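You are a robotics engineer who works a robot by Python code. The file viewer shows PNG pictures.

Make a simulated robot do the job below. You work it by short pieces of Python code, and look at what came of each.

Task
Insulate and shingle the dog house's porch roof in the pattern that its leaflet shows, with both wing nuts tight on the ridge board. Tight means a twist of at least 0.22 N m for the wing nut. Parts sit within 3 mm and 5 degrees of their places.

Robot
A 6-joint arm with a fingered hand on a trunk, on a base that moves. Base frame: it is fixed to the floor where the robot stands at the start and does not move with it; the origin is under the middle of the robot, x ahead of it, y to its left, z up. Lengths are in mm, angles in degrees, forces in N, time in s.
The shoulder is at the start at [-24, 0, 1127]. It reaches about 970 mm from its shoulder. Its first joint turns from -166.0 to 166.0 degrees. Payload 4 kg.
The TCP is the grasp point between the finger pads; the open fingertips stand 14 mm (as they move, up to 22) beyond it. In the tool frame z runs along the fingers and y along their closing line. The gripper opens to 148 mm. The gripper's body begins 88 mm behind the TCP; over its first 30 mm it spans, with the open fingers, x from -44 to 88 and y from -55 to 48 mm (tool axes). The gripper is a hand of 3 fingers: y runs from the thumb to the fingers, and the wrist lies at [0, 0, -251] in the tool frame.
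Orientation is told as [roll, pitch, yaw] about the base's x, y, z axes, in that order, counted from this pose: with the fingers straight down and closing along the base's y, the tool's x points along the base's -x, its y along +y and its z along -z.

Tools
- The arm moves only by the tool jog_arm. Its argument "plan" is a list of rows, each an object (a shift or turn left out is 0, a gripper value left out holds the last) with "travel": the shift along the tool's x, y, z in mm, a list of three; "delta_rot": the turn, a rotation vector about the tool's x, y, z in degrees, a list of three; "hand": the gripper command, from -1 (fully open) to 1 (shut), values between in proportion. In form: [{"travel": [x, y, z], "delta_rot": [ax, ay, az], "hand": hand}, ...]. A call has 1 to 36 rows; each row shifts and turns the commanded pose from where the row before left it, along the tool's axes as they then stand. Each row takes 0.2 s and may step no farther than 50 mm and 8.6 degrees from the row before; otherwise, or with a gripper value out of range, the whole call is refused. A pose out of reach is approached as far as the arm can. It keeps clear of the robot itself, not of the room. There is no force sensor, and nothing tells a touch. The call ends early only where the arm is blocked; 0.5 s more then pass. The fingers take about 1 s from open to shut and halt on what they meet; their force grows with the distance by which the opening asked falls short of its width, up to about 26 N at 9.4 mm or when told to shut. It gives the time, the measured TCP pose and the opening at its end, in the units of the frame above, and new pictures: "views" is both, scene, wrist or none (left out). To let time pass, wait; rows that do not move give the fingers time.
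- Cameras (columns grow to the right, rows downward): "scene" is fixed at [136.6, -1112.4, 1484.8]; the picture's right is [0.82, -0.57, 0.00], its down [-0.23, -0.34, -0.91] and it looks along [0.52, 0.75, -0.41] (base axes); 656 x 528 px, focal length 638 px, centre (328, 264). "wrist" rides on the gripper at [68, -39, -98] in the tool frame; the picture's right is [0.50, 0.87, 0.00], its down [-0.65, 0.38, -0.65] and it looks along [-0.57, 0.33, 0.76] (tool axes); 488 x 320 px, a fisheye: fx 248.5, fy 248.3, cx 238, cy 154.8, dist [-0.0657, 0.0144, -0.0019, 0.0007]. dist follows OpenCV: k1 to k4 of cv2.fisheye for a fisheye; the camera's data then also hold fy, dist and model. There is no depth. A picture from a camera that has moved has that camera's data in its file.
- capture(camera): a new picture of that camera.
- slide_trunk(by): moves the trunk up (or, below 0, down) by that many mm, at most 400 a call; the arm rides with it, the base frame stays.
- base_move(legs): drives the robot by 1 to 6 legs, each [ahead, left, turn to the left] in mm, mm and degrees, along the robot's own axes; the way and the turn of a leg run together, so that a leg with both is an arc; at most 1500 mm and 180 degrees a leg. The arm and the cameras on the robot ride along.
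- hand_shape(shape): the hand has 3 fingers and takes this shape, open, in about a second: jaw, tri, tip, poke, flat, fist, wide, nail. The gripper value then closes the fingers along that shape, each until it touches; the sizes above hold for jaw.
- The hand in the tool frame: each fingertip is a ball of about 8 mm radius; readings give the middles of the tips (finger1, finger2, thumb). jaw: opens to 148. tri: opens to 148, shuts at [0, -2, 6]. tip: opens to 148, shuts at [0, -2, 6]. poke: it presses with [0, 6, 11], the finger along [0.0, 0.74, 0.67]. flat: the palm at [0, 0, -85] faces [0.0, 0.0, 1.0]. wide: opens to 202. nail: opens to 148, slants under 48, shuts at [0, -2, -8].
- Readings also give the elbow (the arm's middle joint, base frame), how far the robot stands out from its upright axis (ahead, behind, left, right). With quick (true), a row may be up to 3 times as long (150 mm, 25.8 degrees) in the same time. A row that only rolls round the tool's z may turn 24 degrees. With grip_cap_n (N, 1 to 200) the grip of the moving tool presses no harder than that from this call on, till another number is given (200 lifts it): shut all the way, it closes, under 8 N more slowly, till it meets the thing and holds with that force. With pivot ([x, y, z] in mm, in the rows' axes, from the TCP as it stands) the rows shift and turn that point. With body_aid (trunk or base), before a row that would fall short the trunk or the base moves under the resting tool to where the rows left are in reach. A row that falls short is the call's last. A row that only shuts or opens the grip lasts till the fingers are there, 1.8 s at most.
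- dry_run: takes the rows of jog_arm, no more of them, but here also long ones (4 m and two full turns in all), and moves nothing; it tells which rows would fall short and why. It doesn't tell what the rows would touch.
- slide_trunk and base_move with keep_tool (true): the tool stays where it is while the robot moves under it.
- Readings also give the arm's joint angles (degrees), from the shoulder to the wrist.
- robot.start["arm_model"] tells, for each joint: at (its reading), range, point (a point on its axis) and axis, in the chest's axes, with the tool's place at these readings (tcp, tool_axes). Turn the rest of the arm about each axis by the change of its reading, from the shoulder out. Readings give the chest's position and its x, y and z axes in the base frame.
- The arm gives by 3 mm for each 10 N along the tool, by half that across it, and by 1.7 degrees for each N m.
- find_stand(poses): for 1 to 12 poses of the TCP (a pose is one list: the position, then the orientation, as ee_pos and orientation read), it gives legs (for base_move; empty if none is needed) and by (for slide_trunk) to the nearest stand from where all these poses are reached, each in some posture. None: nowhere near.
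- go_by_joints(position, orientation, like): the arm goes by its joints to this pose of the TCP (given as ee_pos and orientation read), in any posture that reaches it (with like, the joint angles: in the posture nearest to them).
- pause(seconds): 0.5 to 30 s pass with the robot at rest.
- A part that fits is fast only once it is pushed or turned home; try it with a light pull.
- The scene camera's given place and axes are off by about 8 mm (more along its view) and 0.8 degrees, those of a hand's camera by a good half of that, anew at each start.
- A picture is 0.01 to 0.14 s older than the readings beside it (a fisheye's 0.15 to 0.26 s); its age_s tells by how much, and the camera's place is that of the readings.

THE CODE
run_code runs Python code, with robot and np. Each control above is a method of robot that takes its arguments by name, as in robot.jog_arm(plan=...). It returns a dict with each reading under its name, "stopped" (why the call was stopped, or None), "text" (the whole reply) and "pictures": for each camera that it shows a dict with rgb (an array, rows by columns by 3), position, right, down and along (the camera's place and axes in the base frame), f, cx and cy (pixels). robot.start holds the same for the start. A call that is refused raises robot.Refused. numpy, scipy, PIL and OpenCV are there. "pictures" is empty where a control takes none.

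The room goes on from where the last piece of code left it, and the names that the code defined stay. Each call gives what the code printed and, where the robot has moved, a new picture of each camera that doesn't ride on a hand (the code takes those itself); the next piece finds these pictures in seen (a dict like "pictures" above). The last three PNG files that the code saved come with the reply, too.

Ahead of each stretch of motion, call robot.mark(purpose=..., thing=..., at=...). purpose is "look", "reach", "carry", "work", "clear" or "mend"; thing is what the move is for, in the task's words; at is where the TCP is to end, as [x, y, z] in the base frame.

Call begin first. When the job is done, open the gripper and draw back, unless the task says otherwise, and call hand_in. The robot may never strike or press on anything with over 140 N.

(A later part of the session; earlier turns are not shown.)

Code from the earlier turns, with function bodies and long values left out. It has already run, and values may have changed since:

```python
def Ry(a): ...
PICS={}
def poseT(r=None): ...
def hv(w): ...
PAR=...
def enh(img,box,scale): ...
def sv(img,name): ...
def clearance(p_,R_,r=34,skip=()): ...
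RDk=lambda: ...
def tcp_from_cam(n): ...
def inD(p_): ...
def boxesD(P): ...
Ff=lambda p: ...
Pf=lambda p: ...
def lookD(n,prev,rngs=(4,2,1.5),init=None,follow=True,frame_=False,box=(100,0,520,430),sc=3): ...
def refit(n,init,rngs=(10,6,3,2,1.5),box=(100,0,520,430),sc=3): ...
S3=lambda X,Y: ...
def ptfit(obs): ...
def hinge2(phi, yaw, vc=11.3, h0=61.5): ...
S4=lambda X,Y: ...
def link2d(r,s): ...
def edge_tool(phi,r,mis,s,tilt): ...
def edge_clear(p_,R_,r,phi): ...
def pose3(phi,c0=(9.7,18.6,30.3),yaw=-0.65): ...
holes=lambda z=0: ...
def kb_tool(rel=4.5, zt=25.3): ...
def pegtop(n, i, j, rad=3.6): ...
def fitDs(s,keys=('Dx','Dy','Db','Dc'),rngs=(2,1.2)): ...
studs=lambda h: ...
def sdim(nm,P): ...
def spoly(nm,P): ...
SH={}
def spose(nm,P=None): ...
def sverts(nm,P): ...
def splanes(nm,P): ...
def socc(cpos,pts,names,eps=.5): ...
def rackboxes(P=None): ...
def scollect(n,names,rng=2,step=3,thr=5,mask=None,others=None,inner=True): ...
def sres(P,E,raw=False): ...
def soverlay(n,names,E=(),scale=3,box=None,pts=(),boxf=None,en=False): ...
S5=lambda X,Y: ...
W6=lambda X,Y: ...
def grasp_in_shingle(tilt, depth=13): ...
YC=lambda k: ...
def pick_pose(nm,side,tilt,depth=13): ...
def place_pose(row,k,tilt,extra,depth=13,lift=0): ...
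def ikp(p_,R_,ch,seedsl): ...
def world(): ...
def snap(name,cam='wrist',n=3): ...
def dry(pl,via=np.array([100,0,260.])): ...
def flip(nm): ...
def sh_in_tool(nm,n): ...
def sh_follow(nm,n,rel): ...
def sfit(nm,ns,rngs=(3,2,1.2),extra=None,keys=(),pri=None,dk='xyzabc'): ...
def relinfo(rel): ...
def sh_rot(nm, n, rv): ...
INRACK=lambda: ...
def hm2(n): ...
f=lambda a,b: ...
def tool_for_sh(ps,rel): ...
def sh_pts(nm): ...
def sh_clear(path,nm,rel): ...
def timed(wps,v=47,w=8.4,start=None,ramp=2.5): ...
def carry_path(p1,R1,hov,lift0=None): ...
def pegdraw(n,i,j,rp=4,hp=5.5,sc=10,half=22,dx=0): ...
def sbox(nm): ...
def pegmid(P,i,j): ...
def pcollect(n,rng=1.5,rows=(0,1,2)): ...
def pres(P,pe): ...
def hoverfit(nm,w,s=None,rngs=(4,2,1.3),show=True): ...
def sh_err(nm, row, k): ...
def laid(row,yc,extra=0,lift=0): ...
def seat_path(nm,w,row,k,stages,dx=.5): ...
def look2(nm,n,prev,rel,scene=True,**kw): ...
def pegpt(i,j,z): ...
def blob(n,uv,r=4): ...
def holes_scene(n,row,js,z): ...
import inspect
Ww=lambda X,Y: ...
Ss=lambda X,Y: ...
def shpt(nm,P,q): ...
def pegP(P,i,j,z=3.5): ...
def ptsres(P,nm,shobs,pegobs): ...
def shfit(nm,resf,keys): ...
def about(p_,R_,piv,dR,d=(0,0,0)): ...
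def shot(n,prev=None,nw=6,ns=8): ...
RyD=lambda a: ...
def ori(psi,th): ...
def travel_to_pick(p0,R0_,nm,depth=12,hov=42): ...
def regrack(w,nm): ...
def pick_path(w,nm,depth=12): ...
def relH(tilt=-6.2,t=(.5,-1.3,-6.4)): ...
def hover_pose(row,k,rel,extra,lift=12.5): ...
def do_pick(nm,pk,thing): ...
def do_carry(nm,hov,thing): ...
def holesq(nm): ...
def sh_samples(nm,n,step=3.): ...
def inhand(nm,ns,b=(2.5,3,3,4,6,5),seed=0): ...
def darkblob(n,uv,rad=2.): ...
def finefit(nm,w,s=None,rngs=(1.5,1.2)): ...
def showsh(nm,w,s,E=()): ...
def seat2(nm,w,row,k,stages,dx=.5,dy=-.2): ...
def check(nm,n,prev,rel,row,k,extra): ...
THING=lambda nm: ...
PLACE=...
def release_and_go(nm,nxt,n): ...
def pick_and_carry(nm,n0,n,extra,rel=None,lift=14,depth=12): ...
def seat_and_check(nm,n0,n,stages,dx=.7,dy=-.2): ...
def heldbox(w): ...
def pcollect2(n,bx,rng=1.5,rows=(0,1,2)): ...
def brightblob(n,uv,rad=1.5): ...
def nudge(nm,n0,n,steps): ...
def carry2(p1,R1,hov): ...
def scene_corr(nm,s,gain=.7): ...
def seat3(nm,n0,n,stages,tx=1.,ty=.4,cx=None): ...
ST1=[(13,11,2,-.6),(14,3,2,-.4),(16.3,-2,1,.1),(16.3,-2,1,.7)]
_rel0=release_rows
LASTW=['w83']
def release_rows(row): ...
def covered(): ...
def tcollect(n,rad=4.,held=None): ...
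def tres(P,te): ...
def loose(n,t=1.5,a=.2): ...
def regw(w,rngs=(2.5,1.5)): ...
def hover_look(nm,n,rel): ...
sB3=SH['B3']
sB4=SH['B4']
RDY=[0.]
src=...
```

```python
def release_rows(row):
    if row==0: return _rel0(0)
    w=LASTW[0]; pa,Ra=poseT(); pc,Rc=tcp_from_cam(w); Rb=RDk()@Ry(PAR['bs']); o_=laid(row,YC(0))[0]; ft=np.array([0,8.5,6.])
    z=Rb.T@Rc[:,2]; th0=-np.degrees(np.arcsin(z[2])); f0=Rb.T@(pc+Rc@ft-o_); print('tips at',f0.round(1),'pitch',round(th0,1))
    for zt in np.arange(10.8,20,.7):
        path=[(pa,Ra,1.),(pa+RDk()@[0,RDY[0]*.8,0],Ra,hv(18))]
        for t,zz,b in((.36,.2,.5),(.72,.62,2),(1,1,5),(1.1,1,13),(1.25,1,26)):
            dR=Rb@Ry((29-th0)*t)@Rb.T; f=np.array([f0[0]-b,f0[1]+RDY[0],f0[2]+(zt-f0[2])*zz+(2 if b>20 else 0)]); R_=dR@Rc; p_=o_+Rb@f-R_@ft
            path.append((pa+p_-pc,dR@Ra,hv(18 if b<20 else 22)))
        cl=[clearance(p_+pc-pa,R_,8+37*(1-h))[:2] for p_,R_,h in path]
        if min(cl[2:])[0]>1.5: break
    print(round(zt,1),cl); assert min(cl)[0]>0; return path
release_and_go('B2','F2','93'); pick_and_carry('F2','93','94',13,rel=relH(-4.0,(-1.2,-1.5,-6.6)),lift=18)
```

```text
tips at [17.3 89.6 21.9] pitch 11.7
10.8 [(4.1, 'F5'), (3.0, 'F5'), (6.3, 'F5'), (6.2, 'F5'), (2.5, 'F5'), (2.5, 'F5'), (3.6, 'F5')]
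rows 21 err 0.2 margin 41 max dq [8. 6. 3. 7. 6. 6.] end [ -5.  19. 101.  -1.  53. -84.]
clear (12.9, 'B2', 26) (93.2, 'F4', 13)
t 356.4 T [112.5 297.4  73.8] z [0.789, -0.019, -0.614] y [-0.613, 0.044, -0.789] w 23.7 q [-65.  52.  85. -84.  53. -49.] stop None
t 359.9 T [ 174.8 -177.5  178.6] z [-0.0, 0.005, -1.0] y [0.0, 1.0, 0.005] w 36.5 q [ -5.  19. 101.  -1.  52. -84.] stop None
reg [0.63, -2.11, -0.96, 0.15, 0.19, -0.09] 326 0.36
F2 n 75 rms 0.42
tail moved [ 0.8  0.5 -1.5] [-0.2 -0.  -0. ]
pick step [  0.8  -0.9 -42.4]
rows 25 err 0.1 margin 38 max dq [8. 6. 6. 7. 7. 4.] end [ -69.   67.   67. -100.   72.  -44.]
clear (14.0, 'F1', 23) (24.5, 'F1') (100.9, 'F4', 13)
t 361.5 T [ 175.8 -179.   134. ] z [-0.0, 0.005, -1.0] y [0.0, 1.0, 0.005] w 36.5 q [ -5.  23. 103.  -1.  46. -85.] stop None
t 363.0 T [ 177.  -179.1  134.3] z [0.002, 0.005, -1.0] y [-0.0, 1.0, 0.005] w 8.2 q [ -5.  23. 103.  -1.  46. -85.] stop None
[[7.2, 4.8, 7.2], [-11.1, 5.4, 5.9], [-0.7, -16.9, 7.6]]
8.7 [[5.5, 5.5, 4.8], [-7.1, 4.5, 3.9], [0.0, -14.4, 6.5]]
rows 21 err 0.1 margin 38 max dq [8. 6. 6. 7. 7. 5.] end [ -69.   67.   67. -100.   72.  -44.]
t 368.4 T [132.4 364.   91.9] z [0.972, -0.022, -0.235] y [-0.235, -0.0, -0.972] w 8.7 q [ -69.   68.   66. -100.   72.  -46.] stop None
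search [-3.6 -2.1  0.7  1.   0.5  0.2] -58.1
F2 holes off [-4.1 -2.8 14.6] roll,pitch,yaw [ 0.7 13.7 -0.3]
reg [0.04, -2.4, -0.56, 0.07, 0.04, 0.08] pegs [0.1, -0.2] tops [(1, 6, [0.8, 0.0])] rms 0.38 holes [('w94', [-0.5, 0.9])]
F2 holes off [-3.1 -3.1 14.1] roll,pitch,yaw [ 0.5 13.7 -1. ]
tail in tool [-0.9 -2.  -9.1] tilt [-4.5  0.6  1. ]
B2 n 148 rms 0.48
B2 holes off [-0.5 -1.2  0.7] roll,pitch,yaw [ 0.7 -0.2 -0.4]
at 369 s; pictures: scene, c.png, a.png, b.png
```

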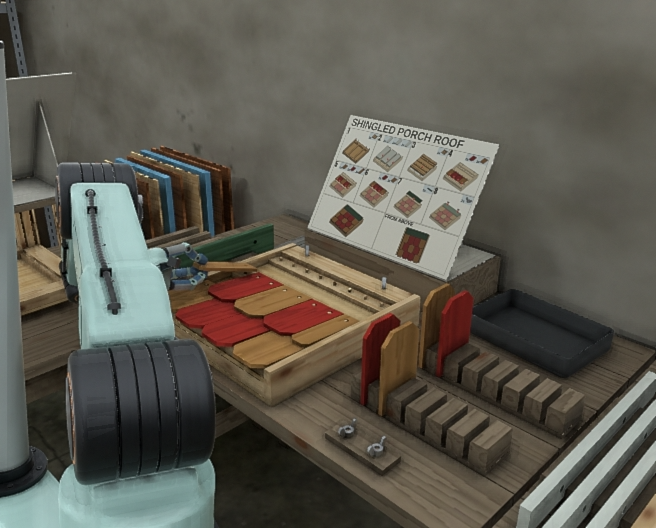

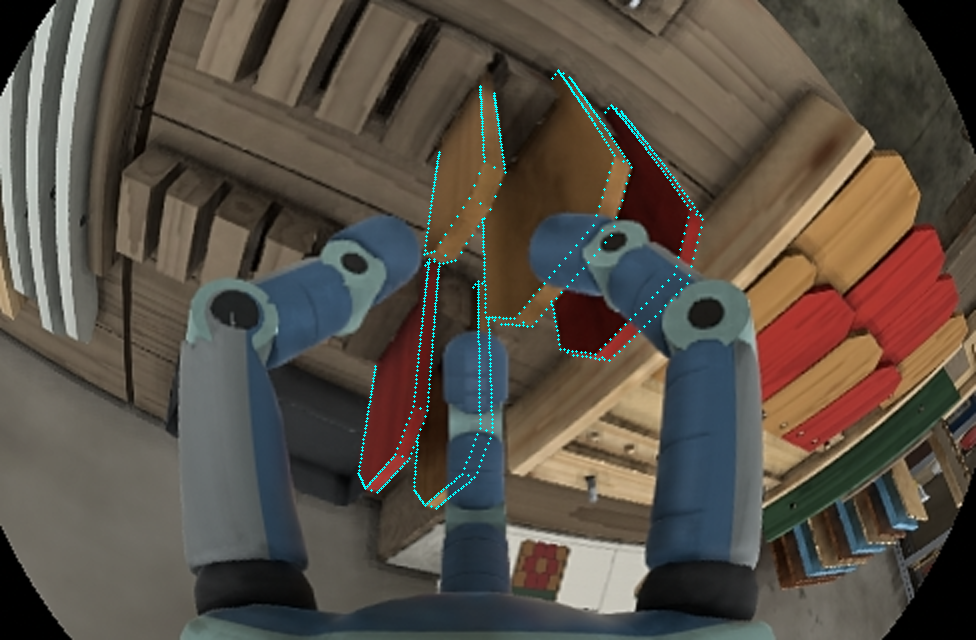

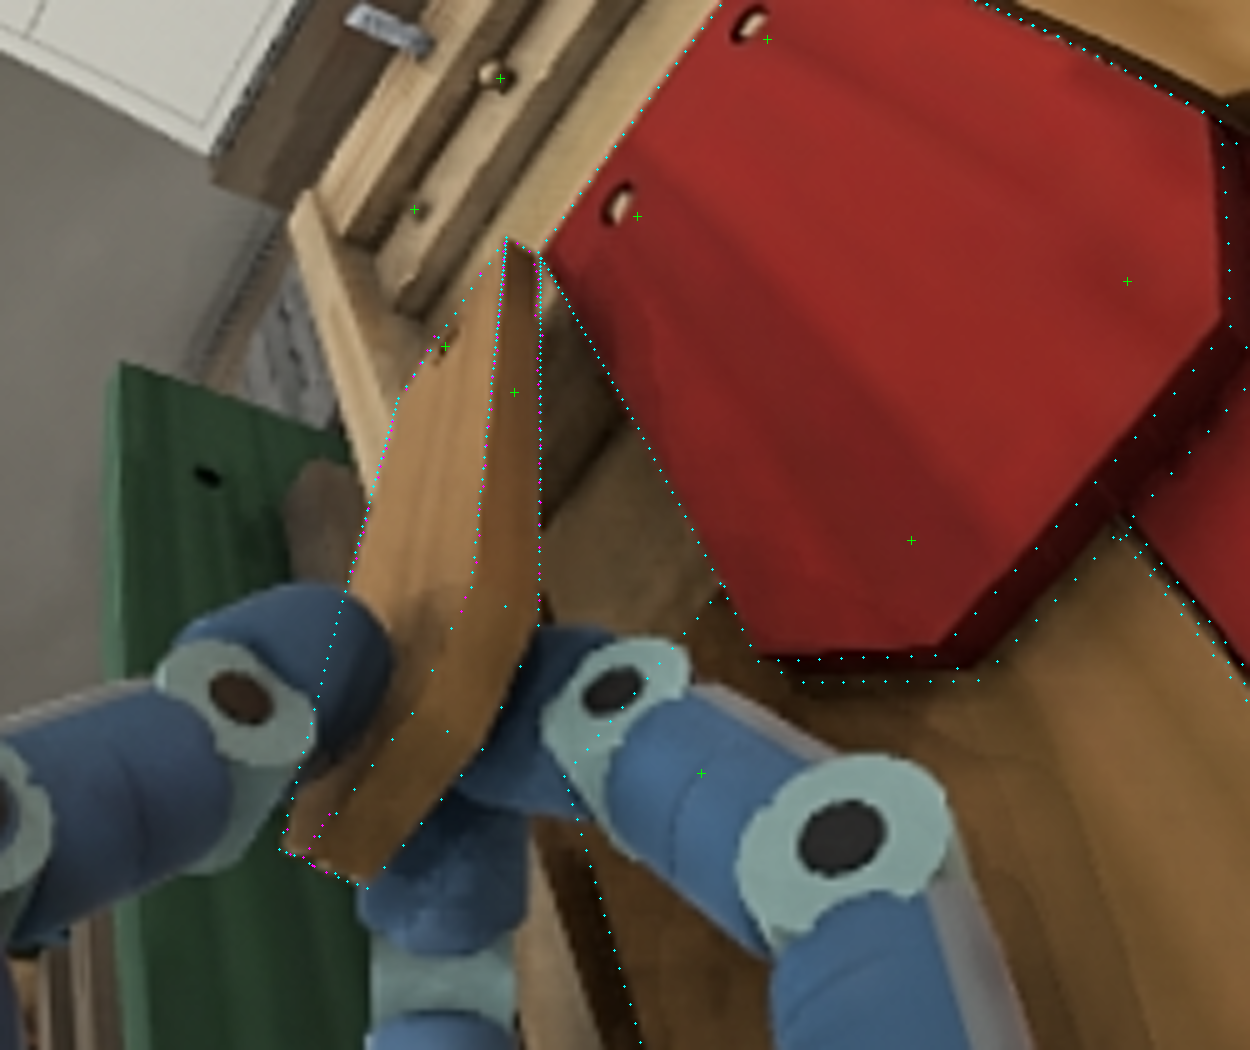

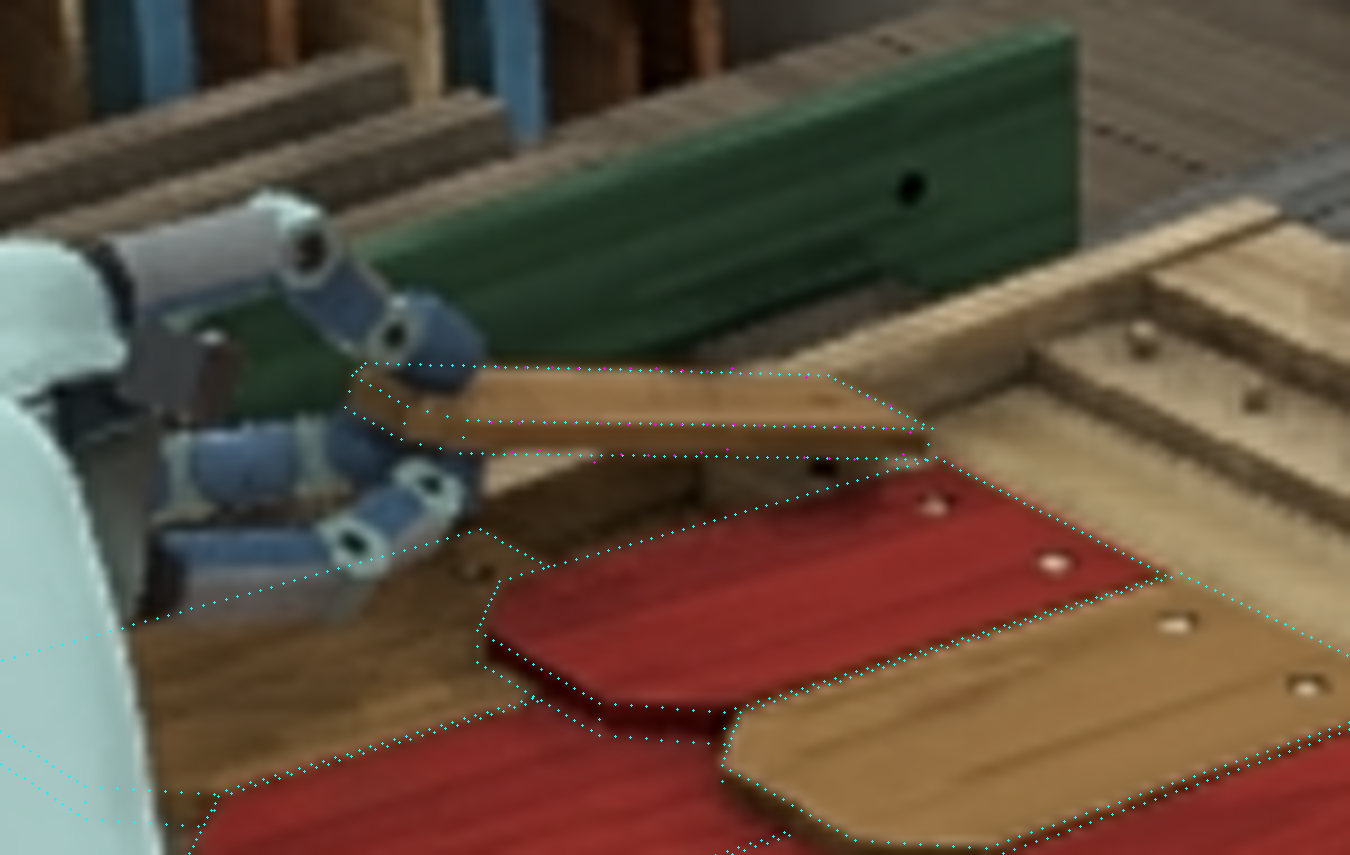

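```python
seat3('F2','94','95',ST1,ty=.1,cx=-.2); LASTW[0]='w95'
```

```text
(3.3, 'B2')
rows 6 err 0.0 margin 43 max dq [0. 1. 0. 2. 2. 1.] end [-68.  68.  67. -99.  69. -46.]
t 370.6 T [137.3 364.4  81.4] z [0.962, -0.003, -0.272] y [-0.272, -0.012, -0.962] w 8.7 q [-68.  68.  66. -99.  69. -46.] stop None
F2 holes off [ 1.3 -0.6 -1.1] roll,pitch,yaw [ 0.2 15.9 -0.2]
search [-0.8 -0.6  0.3  1.3  0.2  1.2] -58.4
reg [-1.33, -2.28, -0.1, 0.12, -0.07, -0.05] pegs [0.1, 0.3] tops [(1, 6, [1.2, 0.0])] rms 0.42 holes [('s95', [0.1, -0.3])]
F2 holes off [1.6 0.1 4.1] roll,pitch,yaw [ 1.5 13.8  0.5]
tail in tool [-0.  -2.  -9.7] tilt [-2.3 -0.   2.3]
at 371 s; pictures: scene, a.png, b.png, c.png
```

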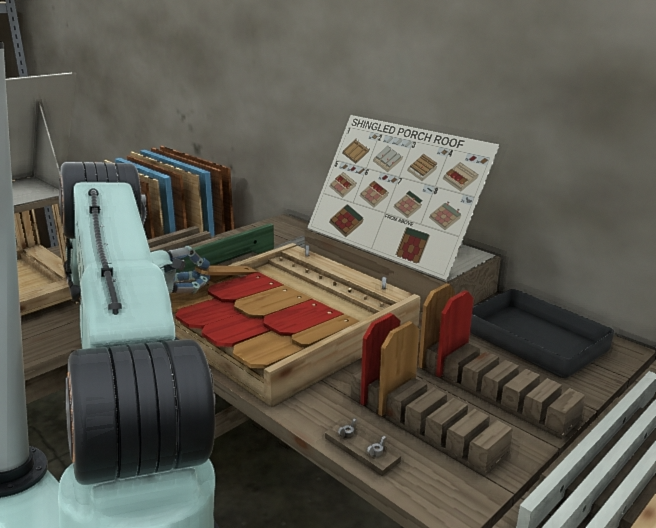

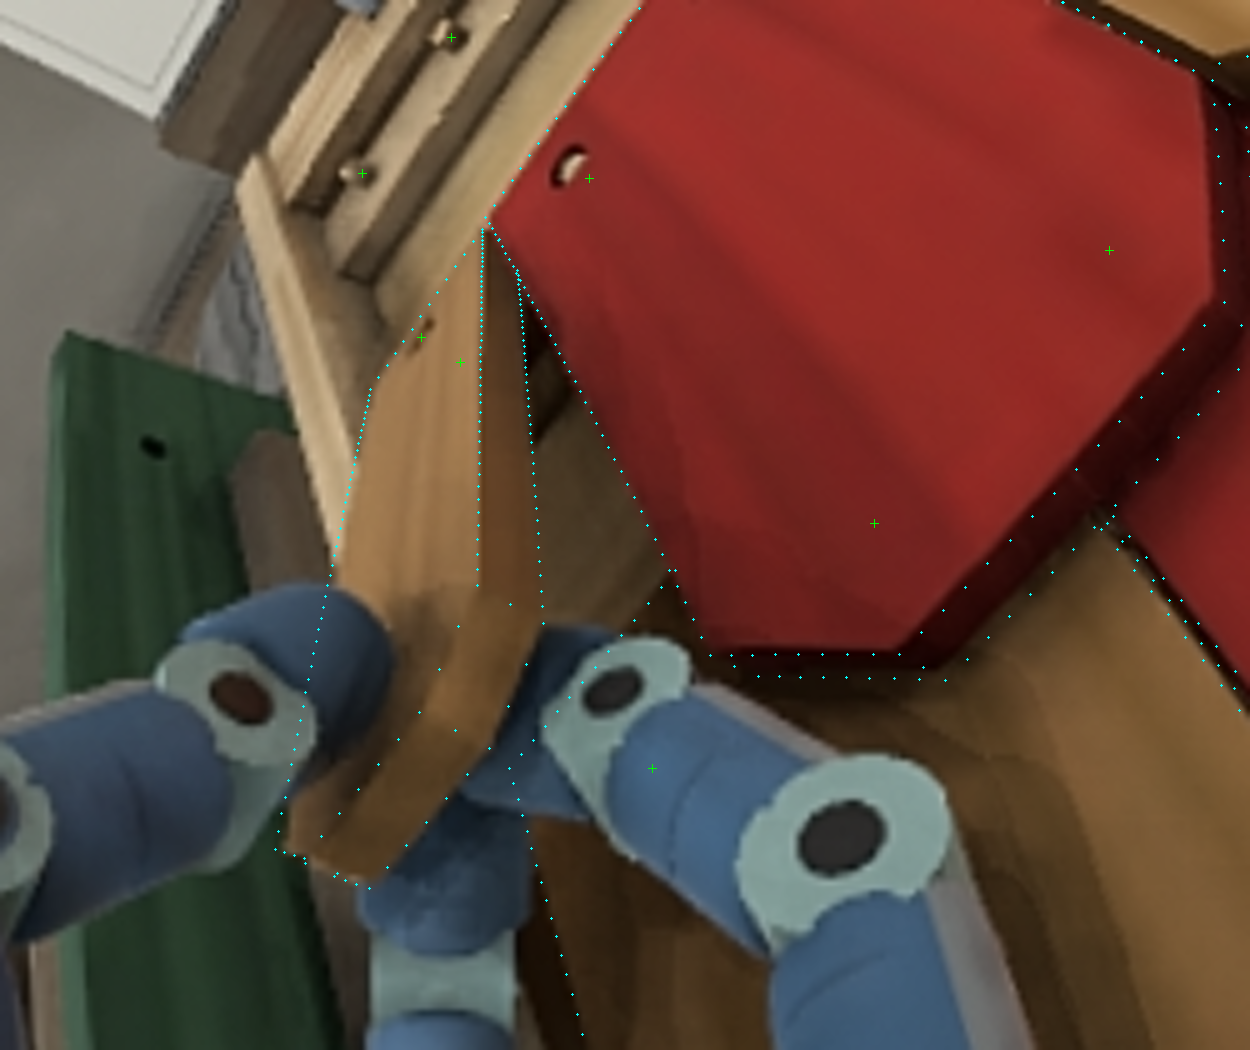

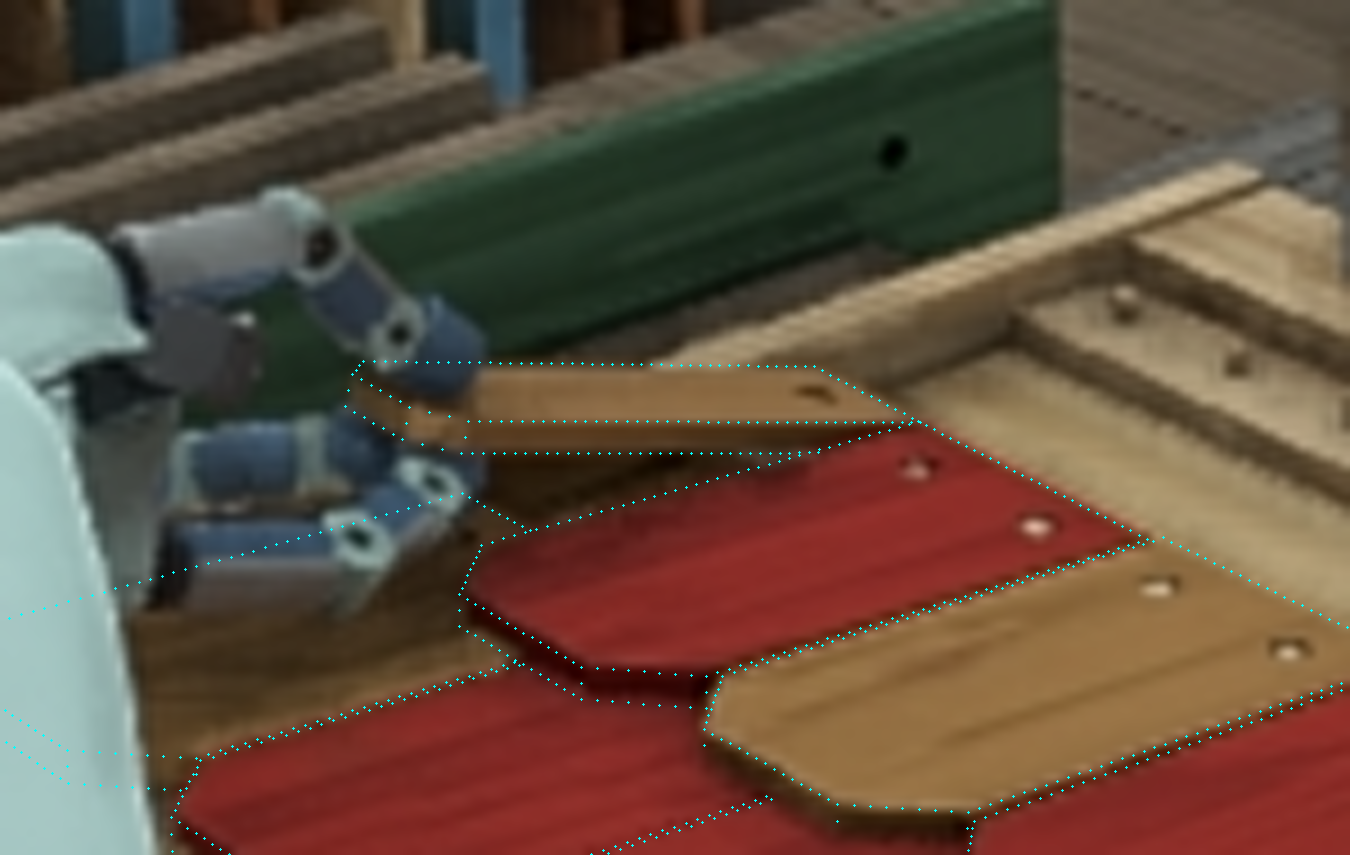

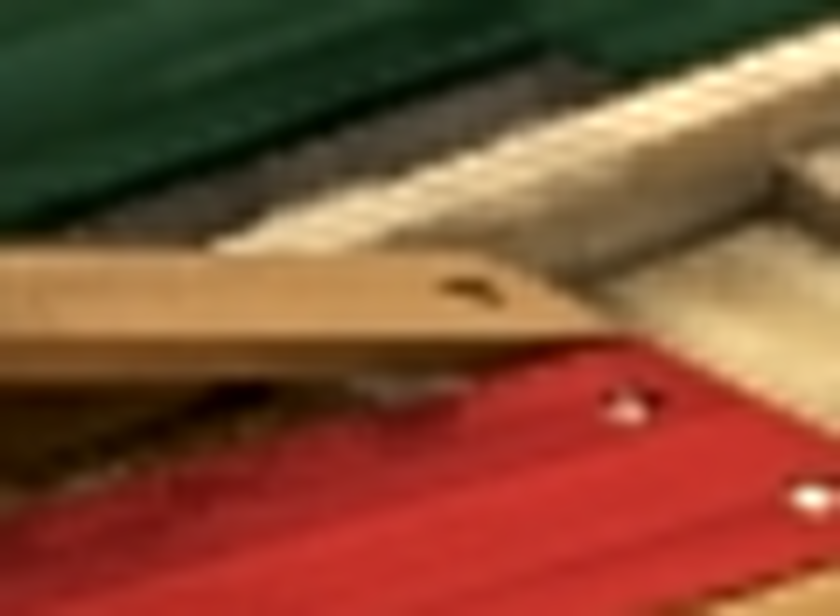

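```python
PLACE.update({'F1':(2,-3),'F0':(2,-1),'B1':(2,1),'B0':(2,3)})
RELH=relH(-4.8,(-1.1,-2.2,-7.2))
RDY[0]=.8; release_and_go('F2','F1','96'); RDY[0]=0.; pick_and_carry('F1','96','97',13,lift=19)
```

```text
tips at [ 19.3 156.4  22.3] pitch 11.5
17.8 [(4.4, 'B2'), (1.5, 'B2'), (2.7, 'B2'), (2.8, 'B2'), (2.2, 'B2'), (2.9, 'B2'), (6.4, 'B2')]
rows 21 err 0.1 margin 45 max dq [8. 6. 4. 6. 5. 5.] end [-10.  20. 100.  -2.  53. -79.]
clear (17.8, 'B2', 12) (92.0, 'F4', 13)
t 373.4 T [116.6 366.6  83.4] z [0.789, 0.002, -0.614] y [-0.614, -0.008, -0.789] w 22.7 q [-67.  59.  68. -76.  55. -63.] stop None
t 376.9 T [ 176.8 -136.3  179.8] z [-0.0, 0.005, -1.0] y [0.0, 1.0, 0.005] w 35.9 q [-10.  20.  99.  -1.  54. -79.] stop None
reg [1.03, -1.3, 1.09, 0.06, 0.19, 0.06] 322 0.33
F1 n 97 rms 0.43
tail moved [ 0.1  0.3 -1. ] [-0.3  0.3  0.1]
pick step [ -3.   -1.8 -44.8]
rows 24 err 0.2 margin 28 max dq [ 5.  8.  5. 13.  7. 10.] end [ -42.   48.  115. -135.   73.  -12.]
clear (13.7, 'F0', 23) (25.7, 'F0') (38.6, 'B6', 13)
t 378.4 T [ 174.7 -138.8  135.4] z [0.0, -0.01, -1.0] y [-0.002, 1.0, -0.01] w 35.9 q [-10.  24. 102.  -2.  47. -78.] stop None
t 379.9 T [ 173.2 -139.1  136.2] z [0.0, -0.01, -1.0] y [-0.002, 1.0, -0.01] w 8.3 q [-10.  24. 102.  -2.  47. -78.] stop None
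[[10.6, 7.0, 5.9], [-8.0, 6.1, 7.1], [-0.2, -16.4, 6.6]]
9.6 [[6.4, 5.3, 3.4], [-4.9, 5.5, 4.7], [0.2, -13.4, 5.6]]
rows 20 err 0.2 margin 28 max dq [ 5.  8.  5. 13.  7. 10.] end [ -42.   48.  115. -135.   73.  -12.]
t 385.0 T [237.4  71.8  98. ] z [0.975, -0.012, -0.22] y [-0.22, 0.01, -0.976] w 9.0 q [ -42.   48.  114. -135.   72.  -12.] stop None
search [-0.7 -0.9 -0.4  0.   0.7  0.9] -84.2
F1 holes off [ 1.8  3.7 17. ] roll,pitch,yaw [ 0.5 13.7  1. ]
reg [1.83, 0.21, -2.0, 0.05, -0.02, 0.11] pegs [-0.0, 0.0] tops [(1, 0, [1.2, 0.8]), (1, 1, [0.8, 1.2]), (1, 3, [0.8, 0.8]), (1, 4, [0.8, 0.4])] rms 0.43 holes [('w97', [-0.8, 1.3]), ('w97', [-1.0, 1.6]), ('s97', [0.6, -0.1]), ('s97', [0.0, 0.1])]
F1 holes off [ 1.4  2.9 16.8] roll,pitch,yaw [ 0.4 13.8  0.7]
tail in tool [-0.1 -2.2 -8.5] tilt [-5.5 -0.5  0. ]
scene says x [ 1.8 -0.2]
F2 n 7 rms 0.2
F2 holes off [ 2.1 -0.2  0.6] roll,pitch,yaw [ 0.  -0.3  0. ]
at 386 s; pictures: scene, c.png, a.png, b.png
```

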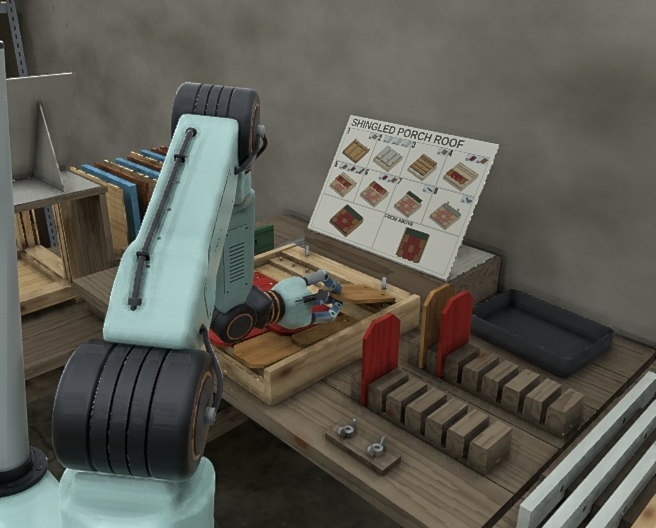

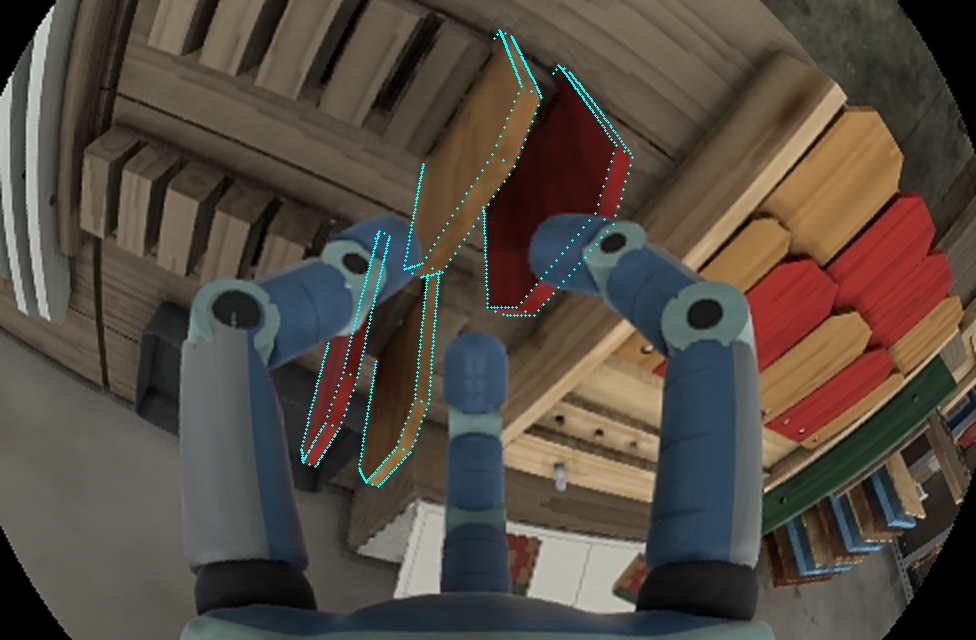

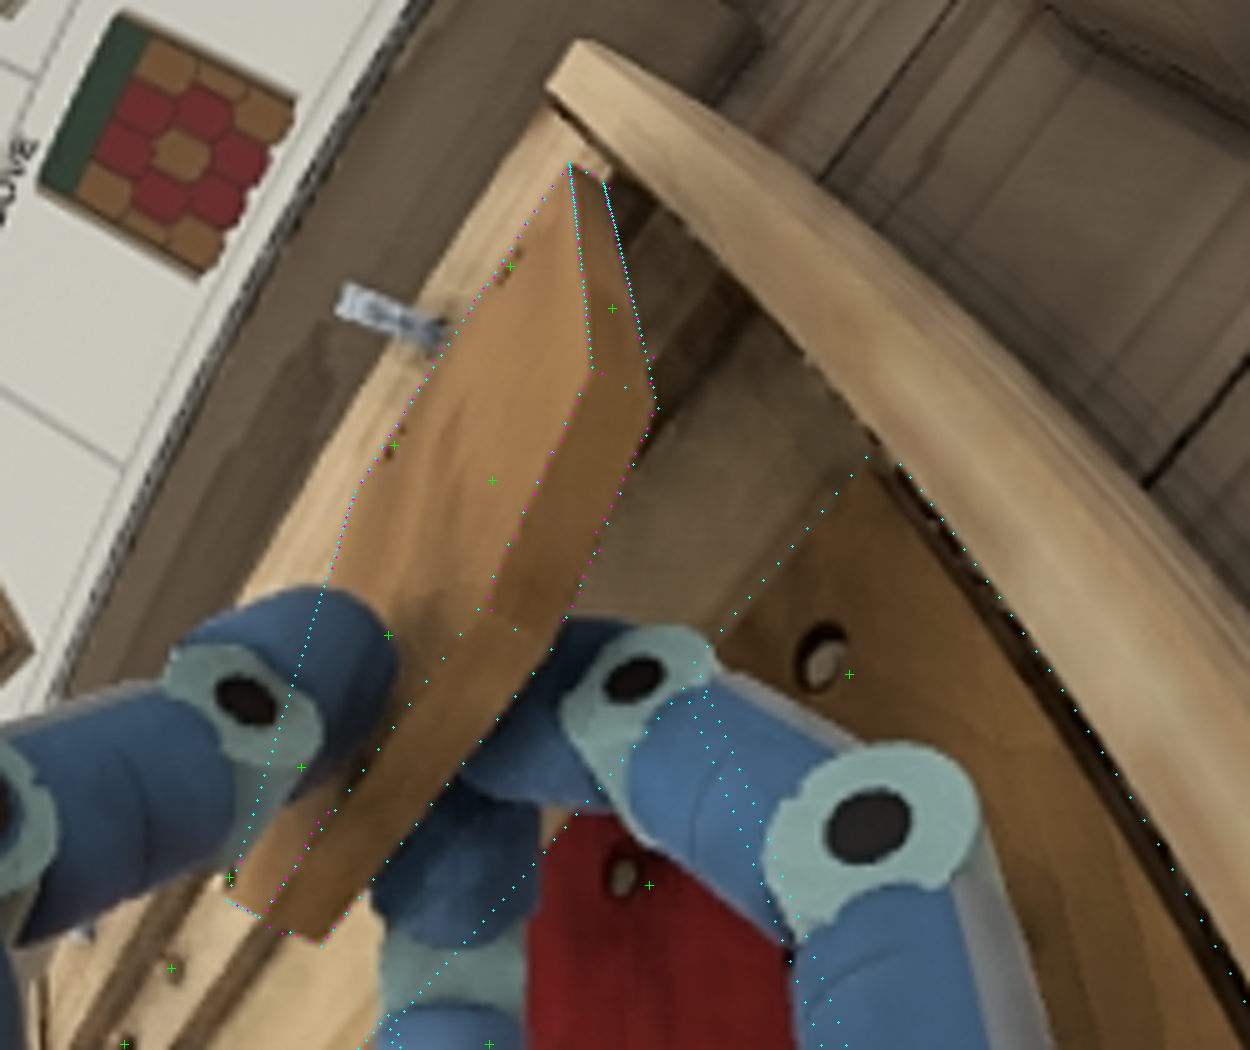

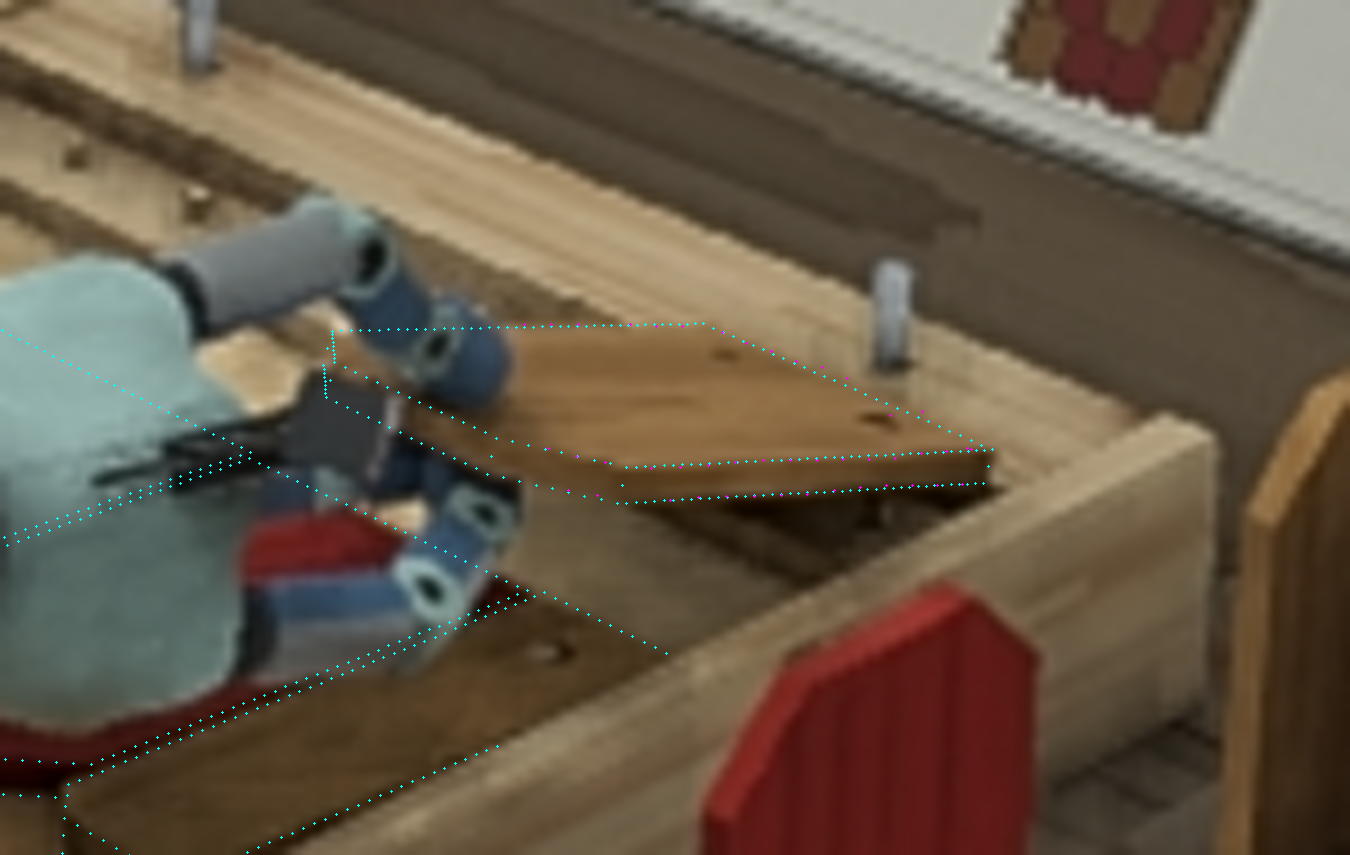

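```python
seat3('F1','97','98',ST1,ty=.7); LASTW[0]='w98'
```

```text
scene says x [ 1.8 -0.2]
(2.6, 'B5')
rows 6 err 0.0 margin 29 max dq [0. 1. 0. 1. 3. 1.] end [ -42.   49.  114. -134.   70.  -13.]
t 387.1 T [236.1  69.4  84.5] z [0.966, -0.023, -0.257] y [-0.257, 0.001, -0.966] w 8.9 q [ -42.   49.  114. -134.   70.  -13.] stop None
F1 holes off [-0.2 -1.1 -1.4] roll,pitch,yaw [-0.3 16.  -0.2]
search [ 1.   0.4 -0.5  0.3 -0.   1. ] -84.4
reg [1.46, 0.54, -1.0, -0.01, -0.14, 0.02] pegs [0.0, -0.0] tops [(1, 3, [0.4, 1.2]), (1, 4, [0.4, 0.0])] rms 0.33 holes [('w98', [-0.6, 1.4])]
F1 holes off [1.6 0.7 3.4] roll,pitch,yaw [ 0.1 13.3  0.6]
tail in tool [-0.4 -1.3 -8.2] tilt [-2.9 -1.2  0.2]
at 388 s; pictures: scene, a.png, b.png, c.png
```

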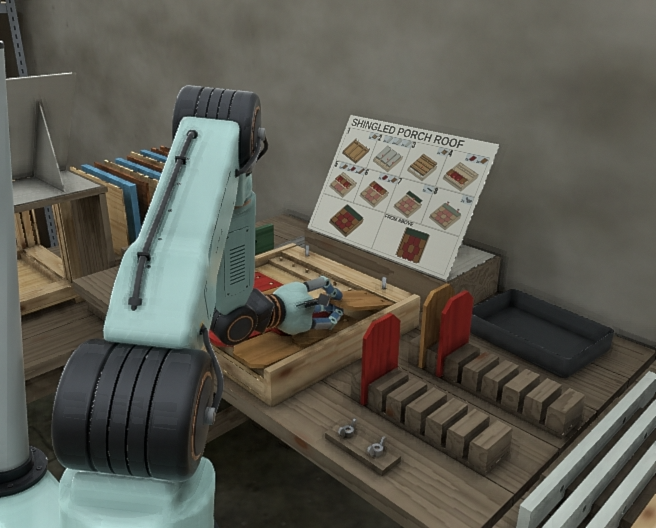

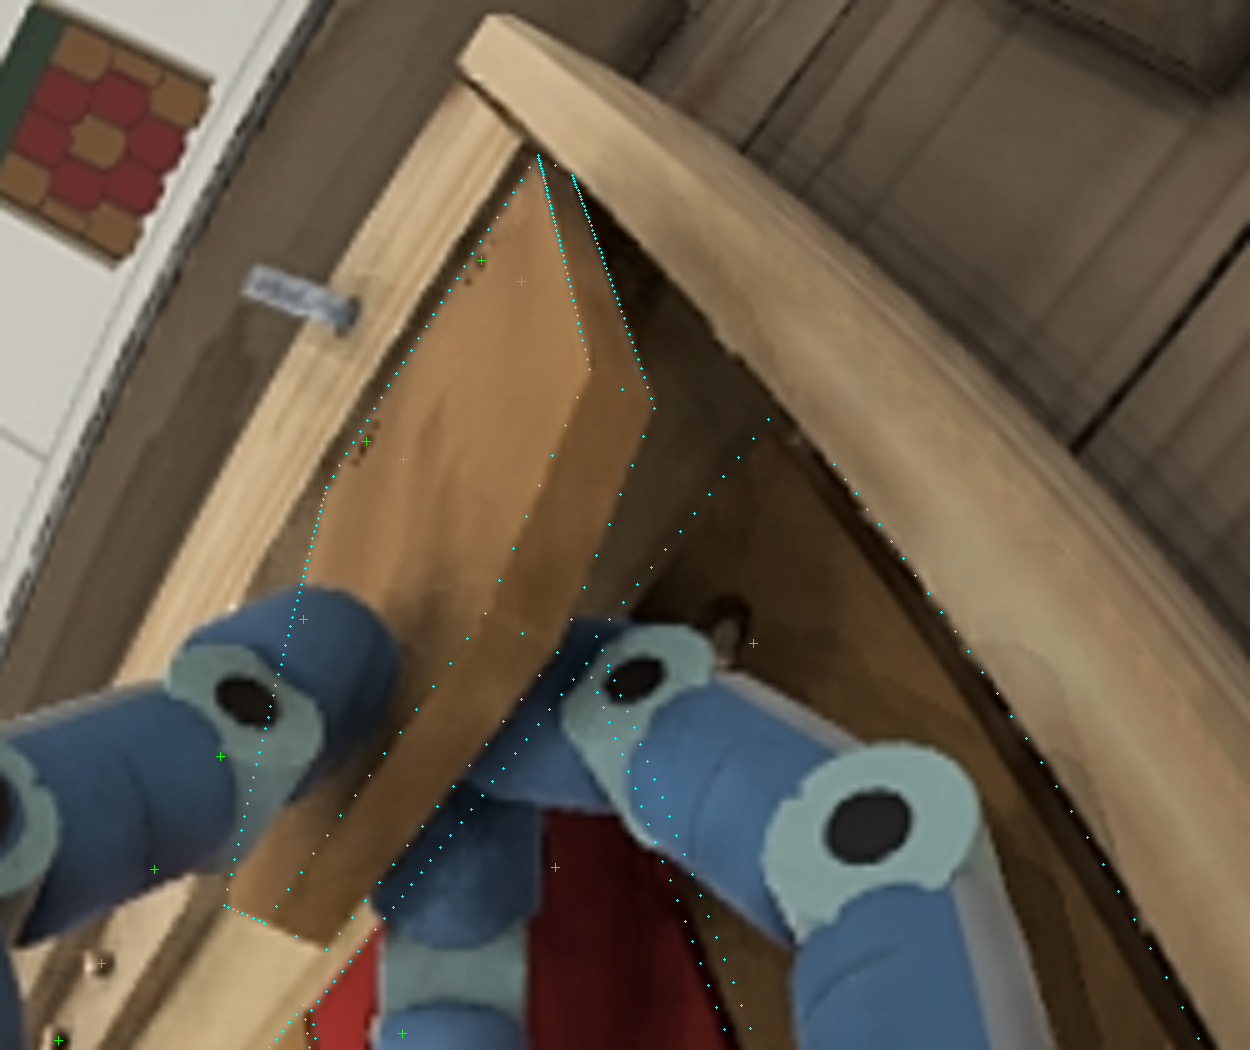

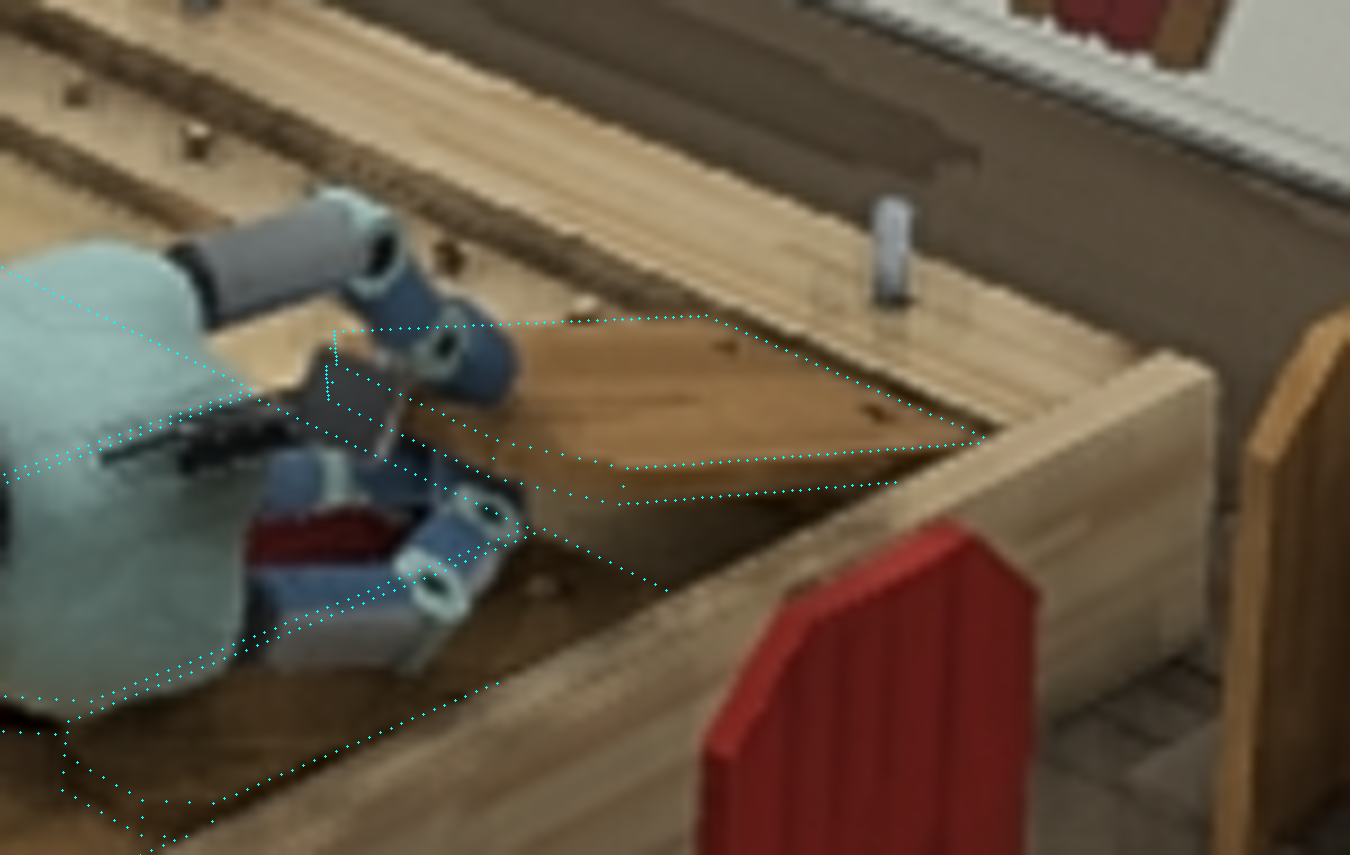

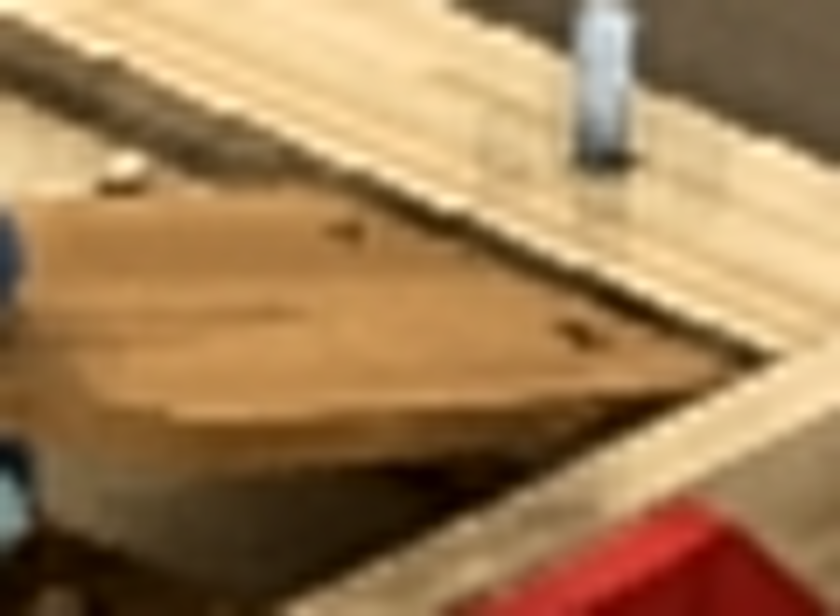

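```python
release_and_go('F1','F0','99'); pick_and_carry('F0','99','100',13,lift=19)
```

```text
tips at [  17.9 -136.1   21.8] pitch 10.4
10.8 [(3.8, 'B5'), (2.8, 'B5'), (6.4, 'B5'), (6.4, 'B5'), (2.3, 'B3'), (2.4, 'B3'), (3.6, 'B5')]
rows 21 err 0.1 margin 30 max dq [ 4.  7.  3. 14.  9.  8.] end [-15.  21.  98.  -2.  54. -74.]
clear (14.9, 'F1', 26) (35.2, 'B6', 13)
t 389.7 T [211.9  70.3  77. ] z [0.786, -0.021, -0.618] y [-0.618, 0.007, -0.786] w 22.0 q [ -41.   38.  114. -119.   42.  -28.] stop None
t 393.1 T [173.4 -96.8 178.5] z [-0.002, 0.0, -1.0] y [0.009, 1.0, -0.0] w 35.7 q [-15.  21.  98.  -2.  54. -73.] stop None
reg [1.41, -1.16, 1.36, 0.09, -0.1, 0.06] 160 0.4
F0 n 101 rms 0.45
tail moved [ 0.8  0.2 -0.9] [0.2 0.1 0.4]
pick step [  2.4  -0.9 -42.8]
rows 24 err 0.1 margin 39 max dq [ 5.  7.  4. 11.  7.  8.] end [ -49.   53.  101. -125.   69.  -21.]
clear (17.7, 'B5', 4) (49.1, 'kb') (37.0, 'F3', 13)
t 394.7 T [177.  -97.3 135.1] z [-0.005, 0.002, -1.0] y [0.007, 1.0, 0.002] w 35.7 q [-14.  25.  99.  -2.  49. -74.] stop None
t 396.2 T [176.8 -97.2 135.6] z [-0.005, 0.002, -1.0] y [0.007, 1.0, 0.002] w 8.9 q [-14.  25.  99.  -2.  49. -74.] stop None
[[11.0, 6.1, 4.8], [-6.3, 5.0, 5.6], [0.0, -14.9, 6.7]]
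8.2 [[7.0, 4.9, 3.3], [-4.7, 5.3, 5.5], [0.3, -14.0, 6.1]]
rows 20 err 0.1 margin 39 max dq [ 5.  7.  4. 11.  7.  8.] end [ -49.   53.  101. -125.   69.  -21.]
t 401.3 T [233.8 159.8  98.8] z [0.975, -0.017, -0.223] y [-0.223, 0.002, -0.975] w 8.0 q [ -50.   52.  101. -124.   69.  -22.] stop None
search [-0.5 -3.3  0.1 -1.2  1.1  1.7] -91.7
F0 holes off [-4.8 -1.6 17.7] roll,pitch,yaw [-1.  14.6  1.3]
reg [-0.39, -1.73, 0.01, -0.13, 0.04, 0.01] pegs [-0.1] tops [(1, 2, [0.0, -0.4]), (1, 5, [0.0, 0.8]), (1, 6, [0.4, -0.4]), (2, 1, [0.4, -0.4])] rms 0.31 holes [('w100', [0.7, -1.3]), ('s100', [0.1, -0.3]), ('s100', [0.6, 0.2])]
F0 holes off [-4.8 -1.5 17.8] roll,pitch,yaw [-0.9 14.7  1.6]
tail in tool [ 2.6 -2.7 -7.9] tilt [-5.9 -1.9 -1.1]
scene says x [0.2 2.6]
F1 n 115 rms 0.51
F1 holes off [ 0.9 -1.5  0.7] roll,pitch,yaw [-0.7 -0.5 -0.5]
at 402 s; pictures: scene, c.png, a.png, b.png
```

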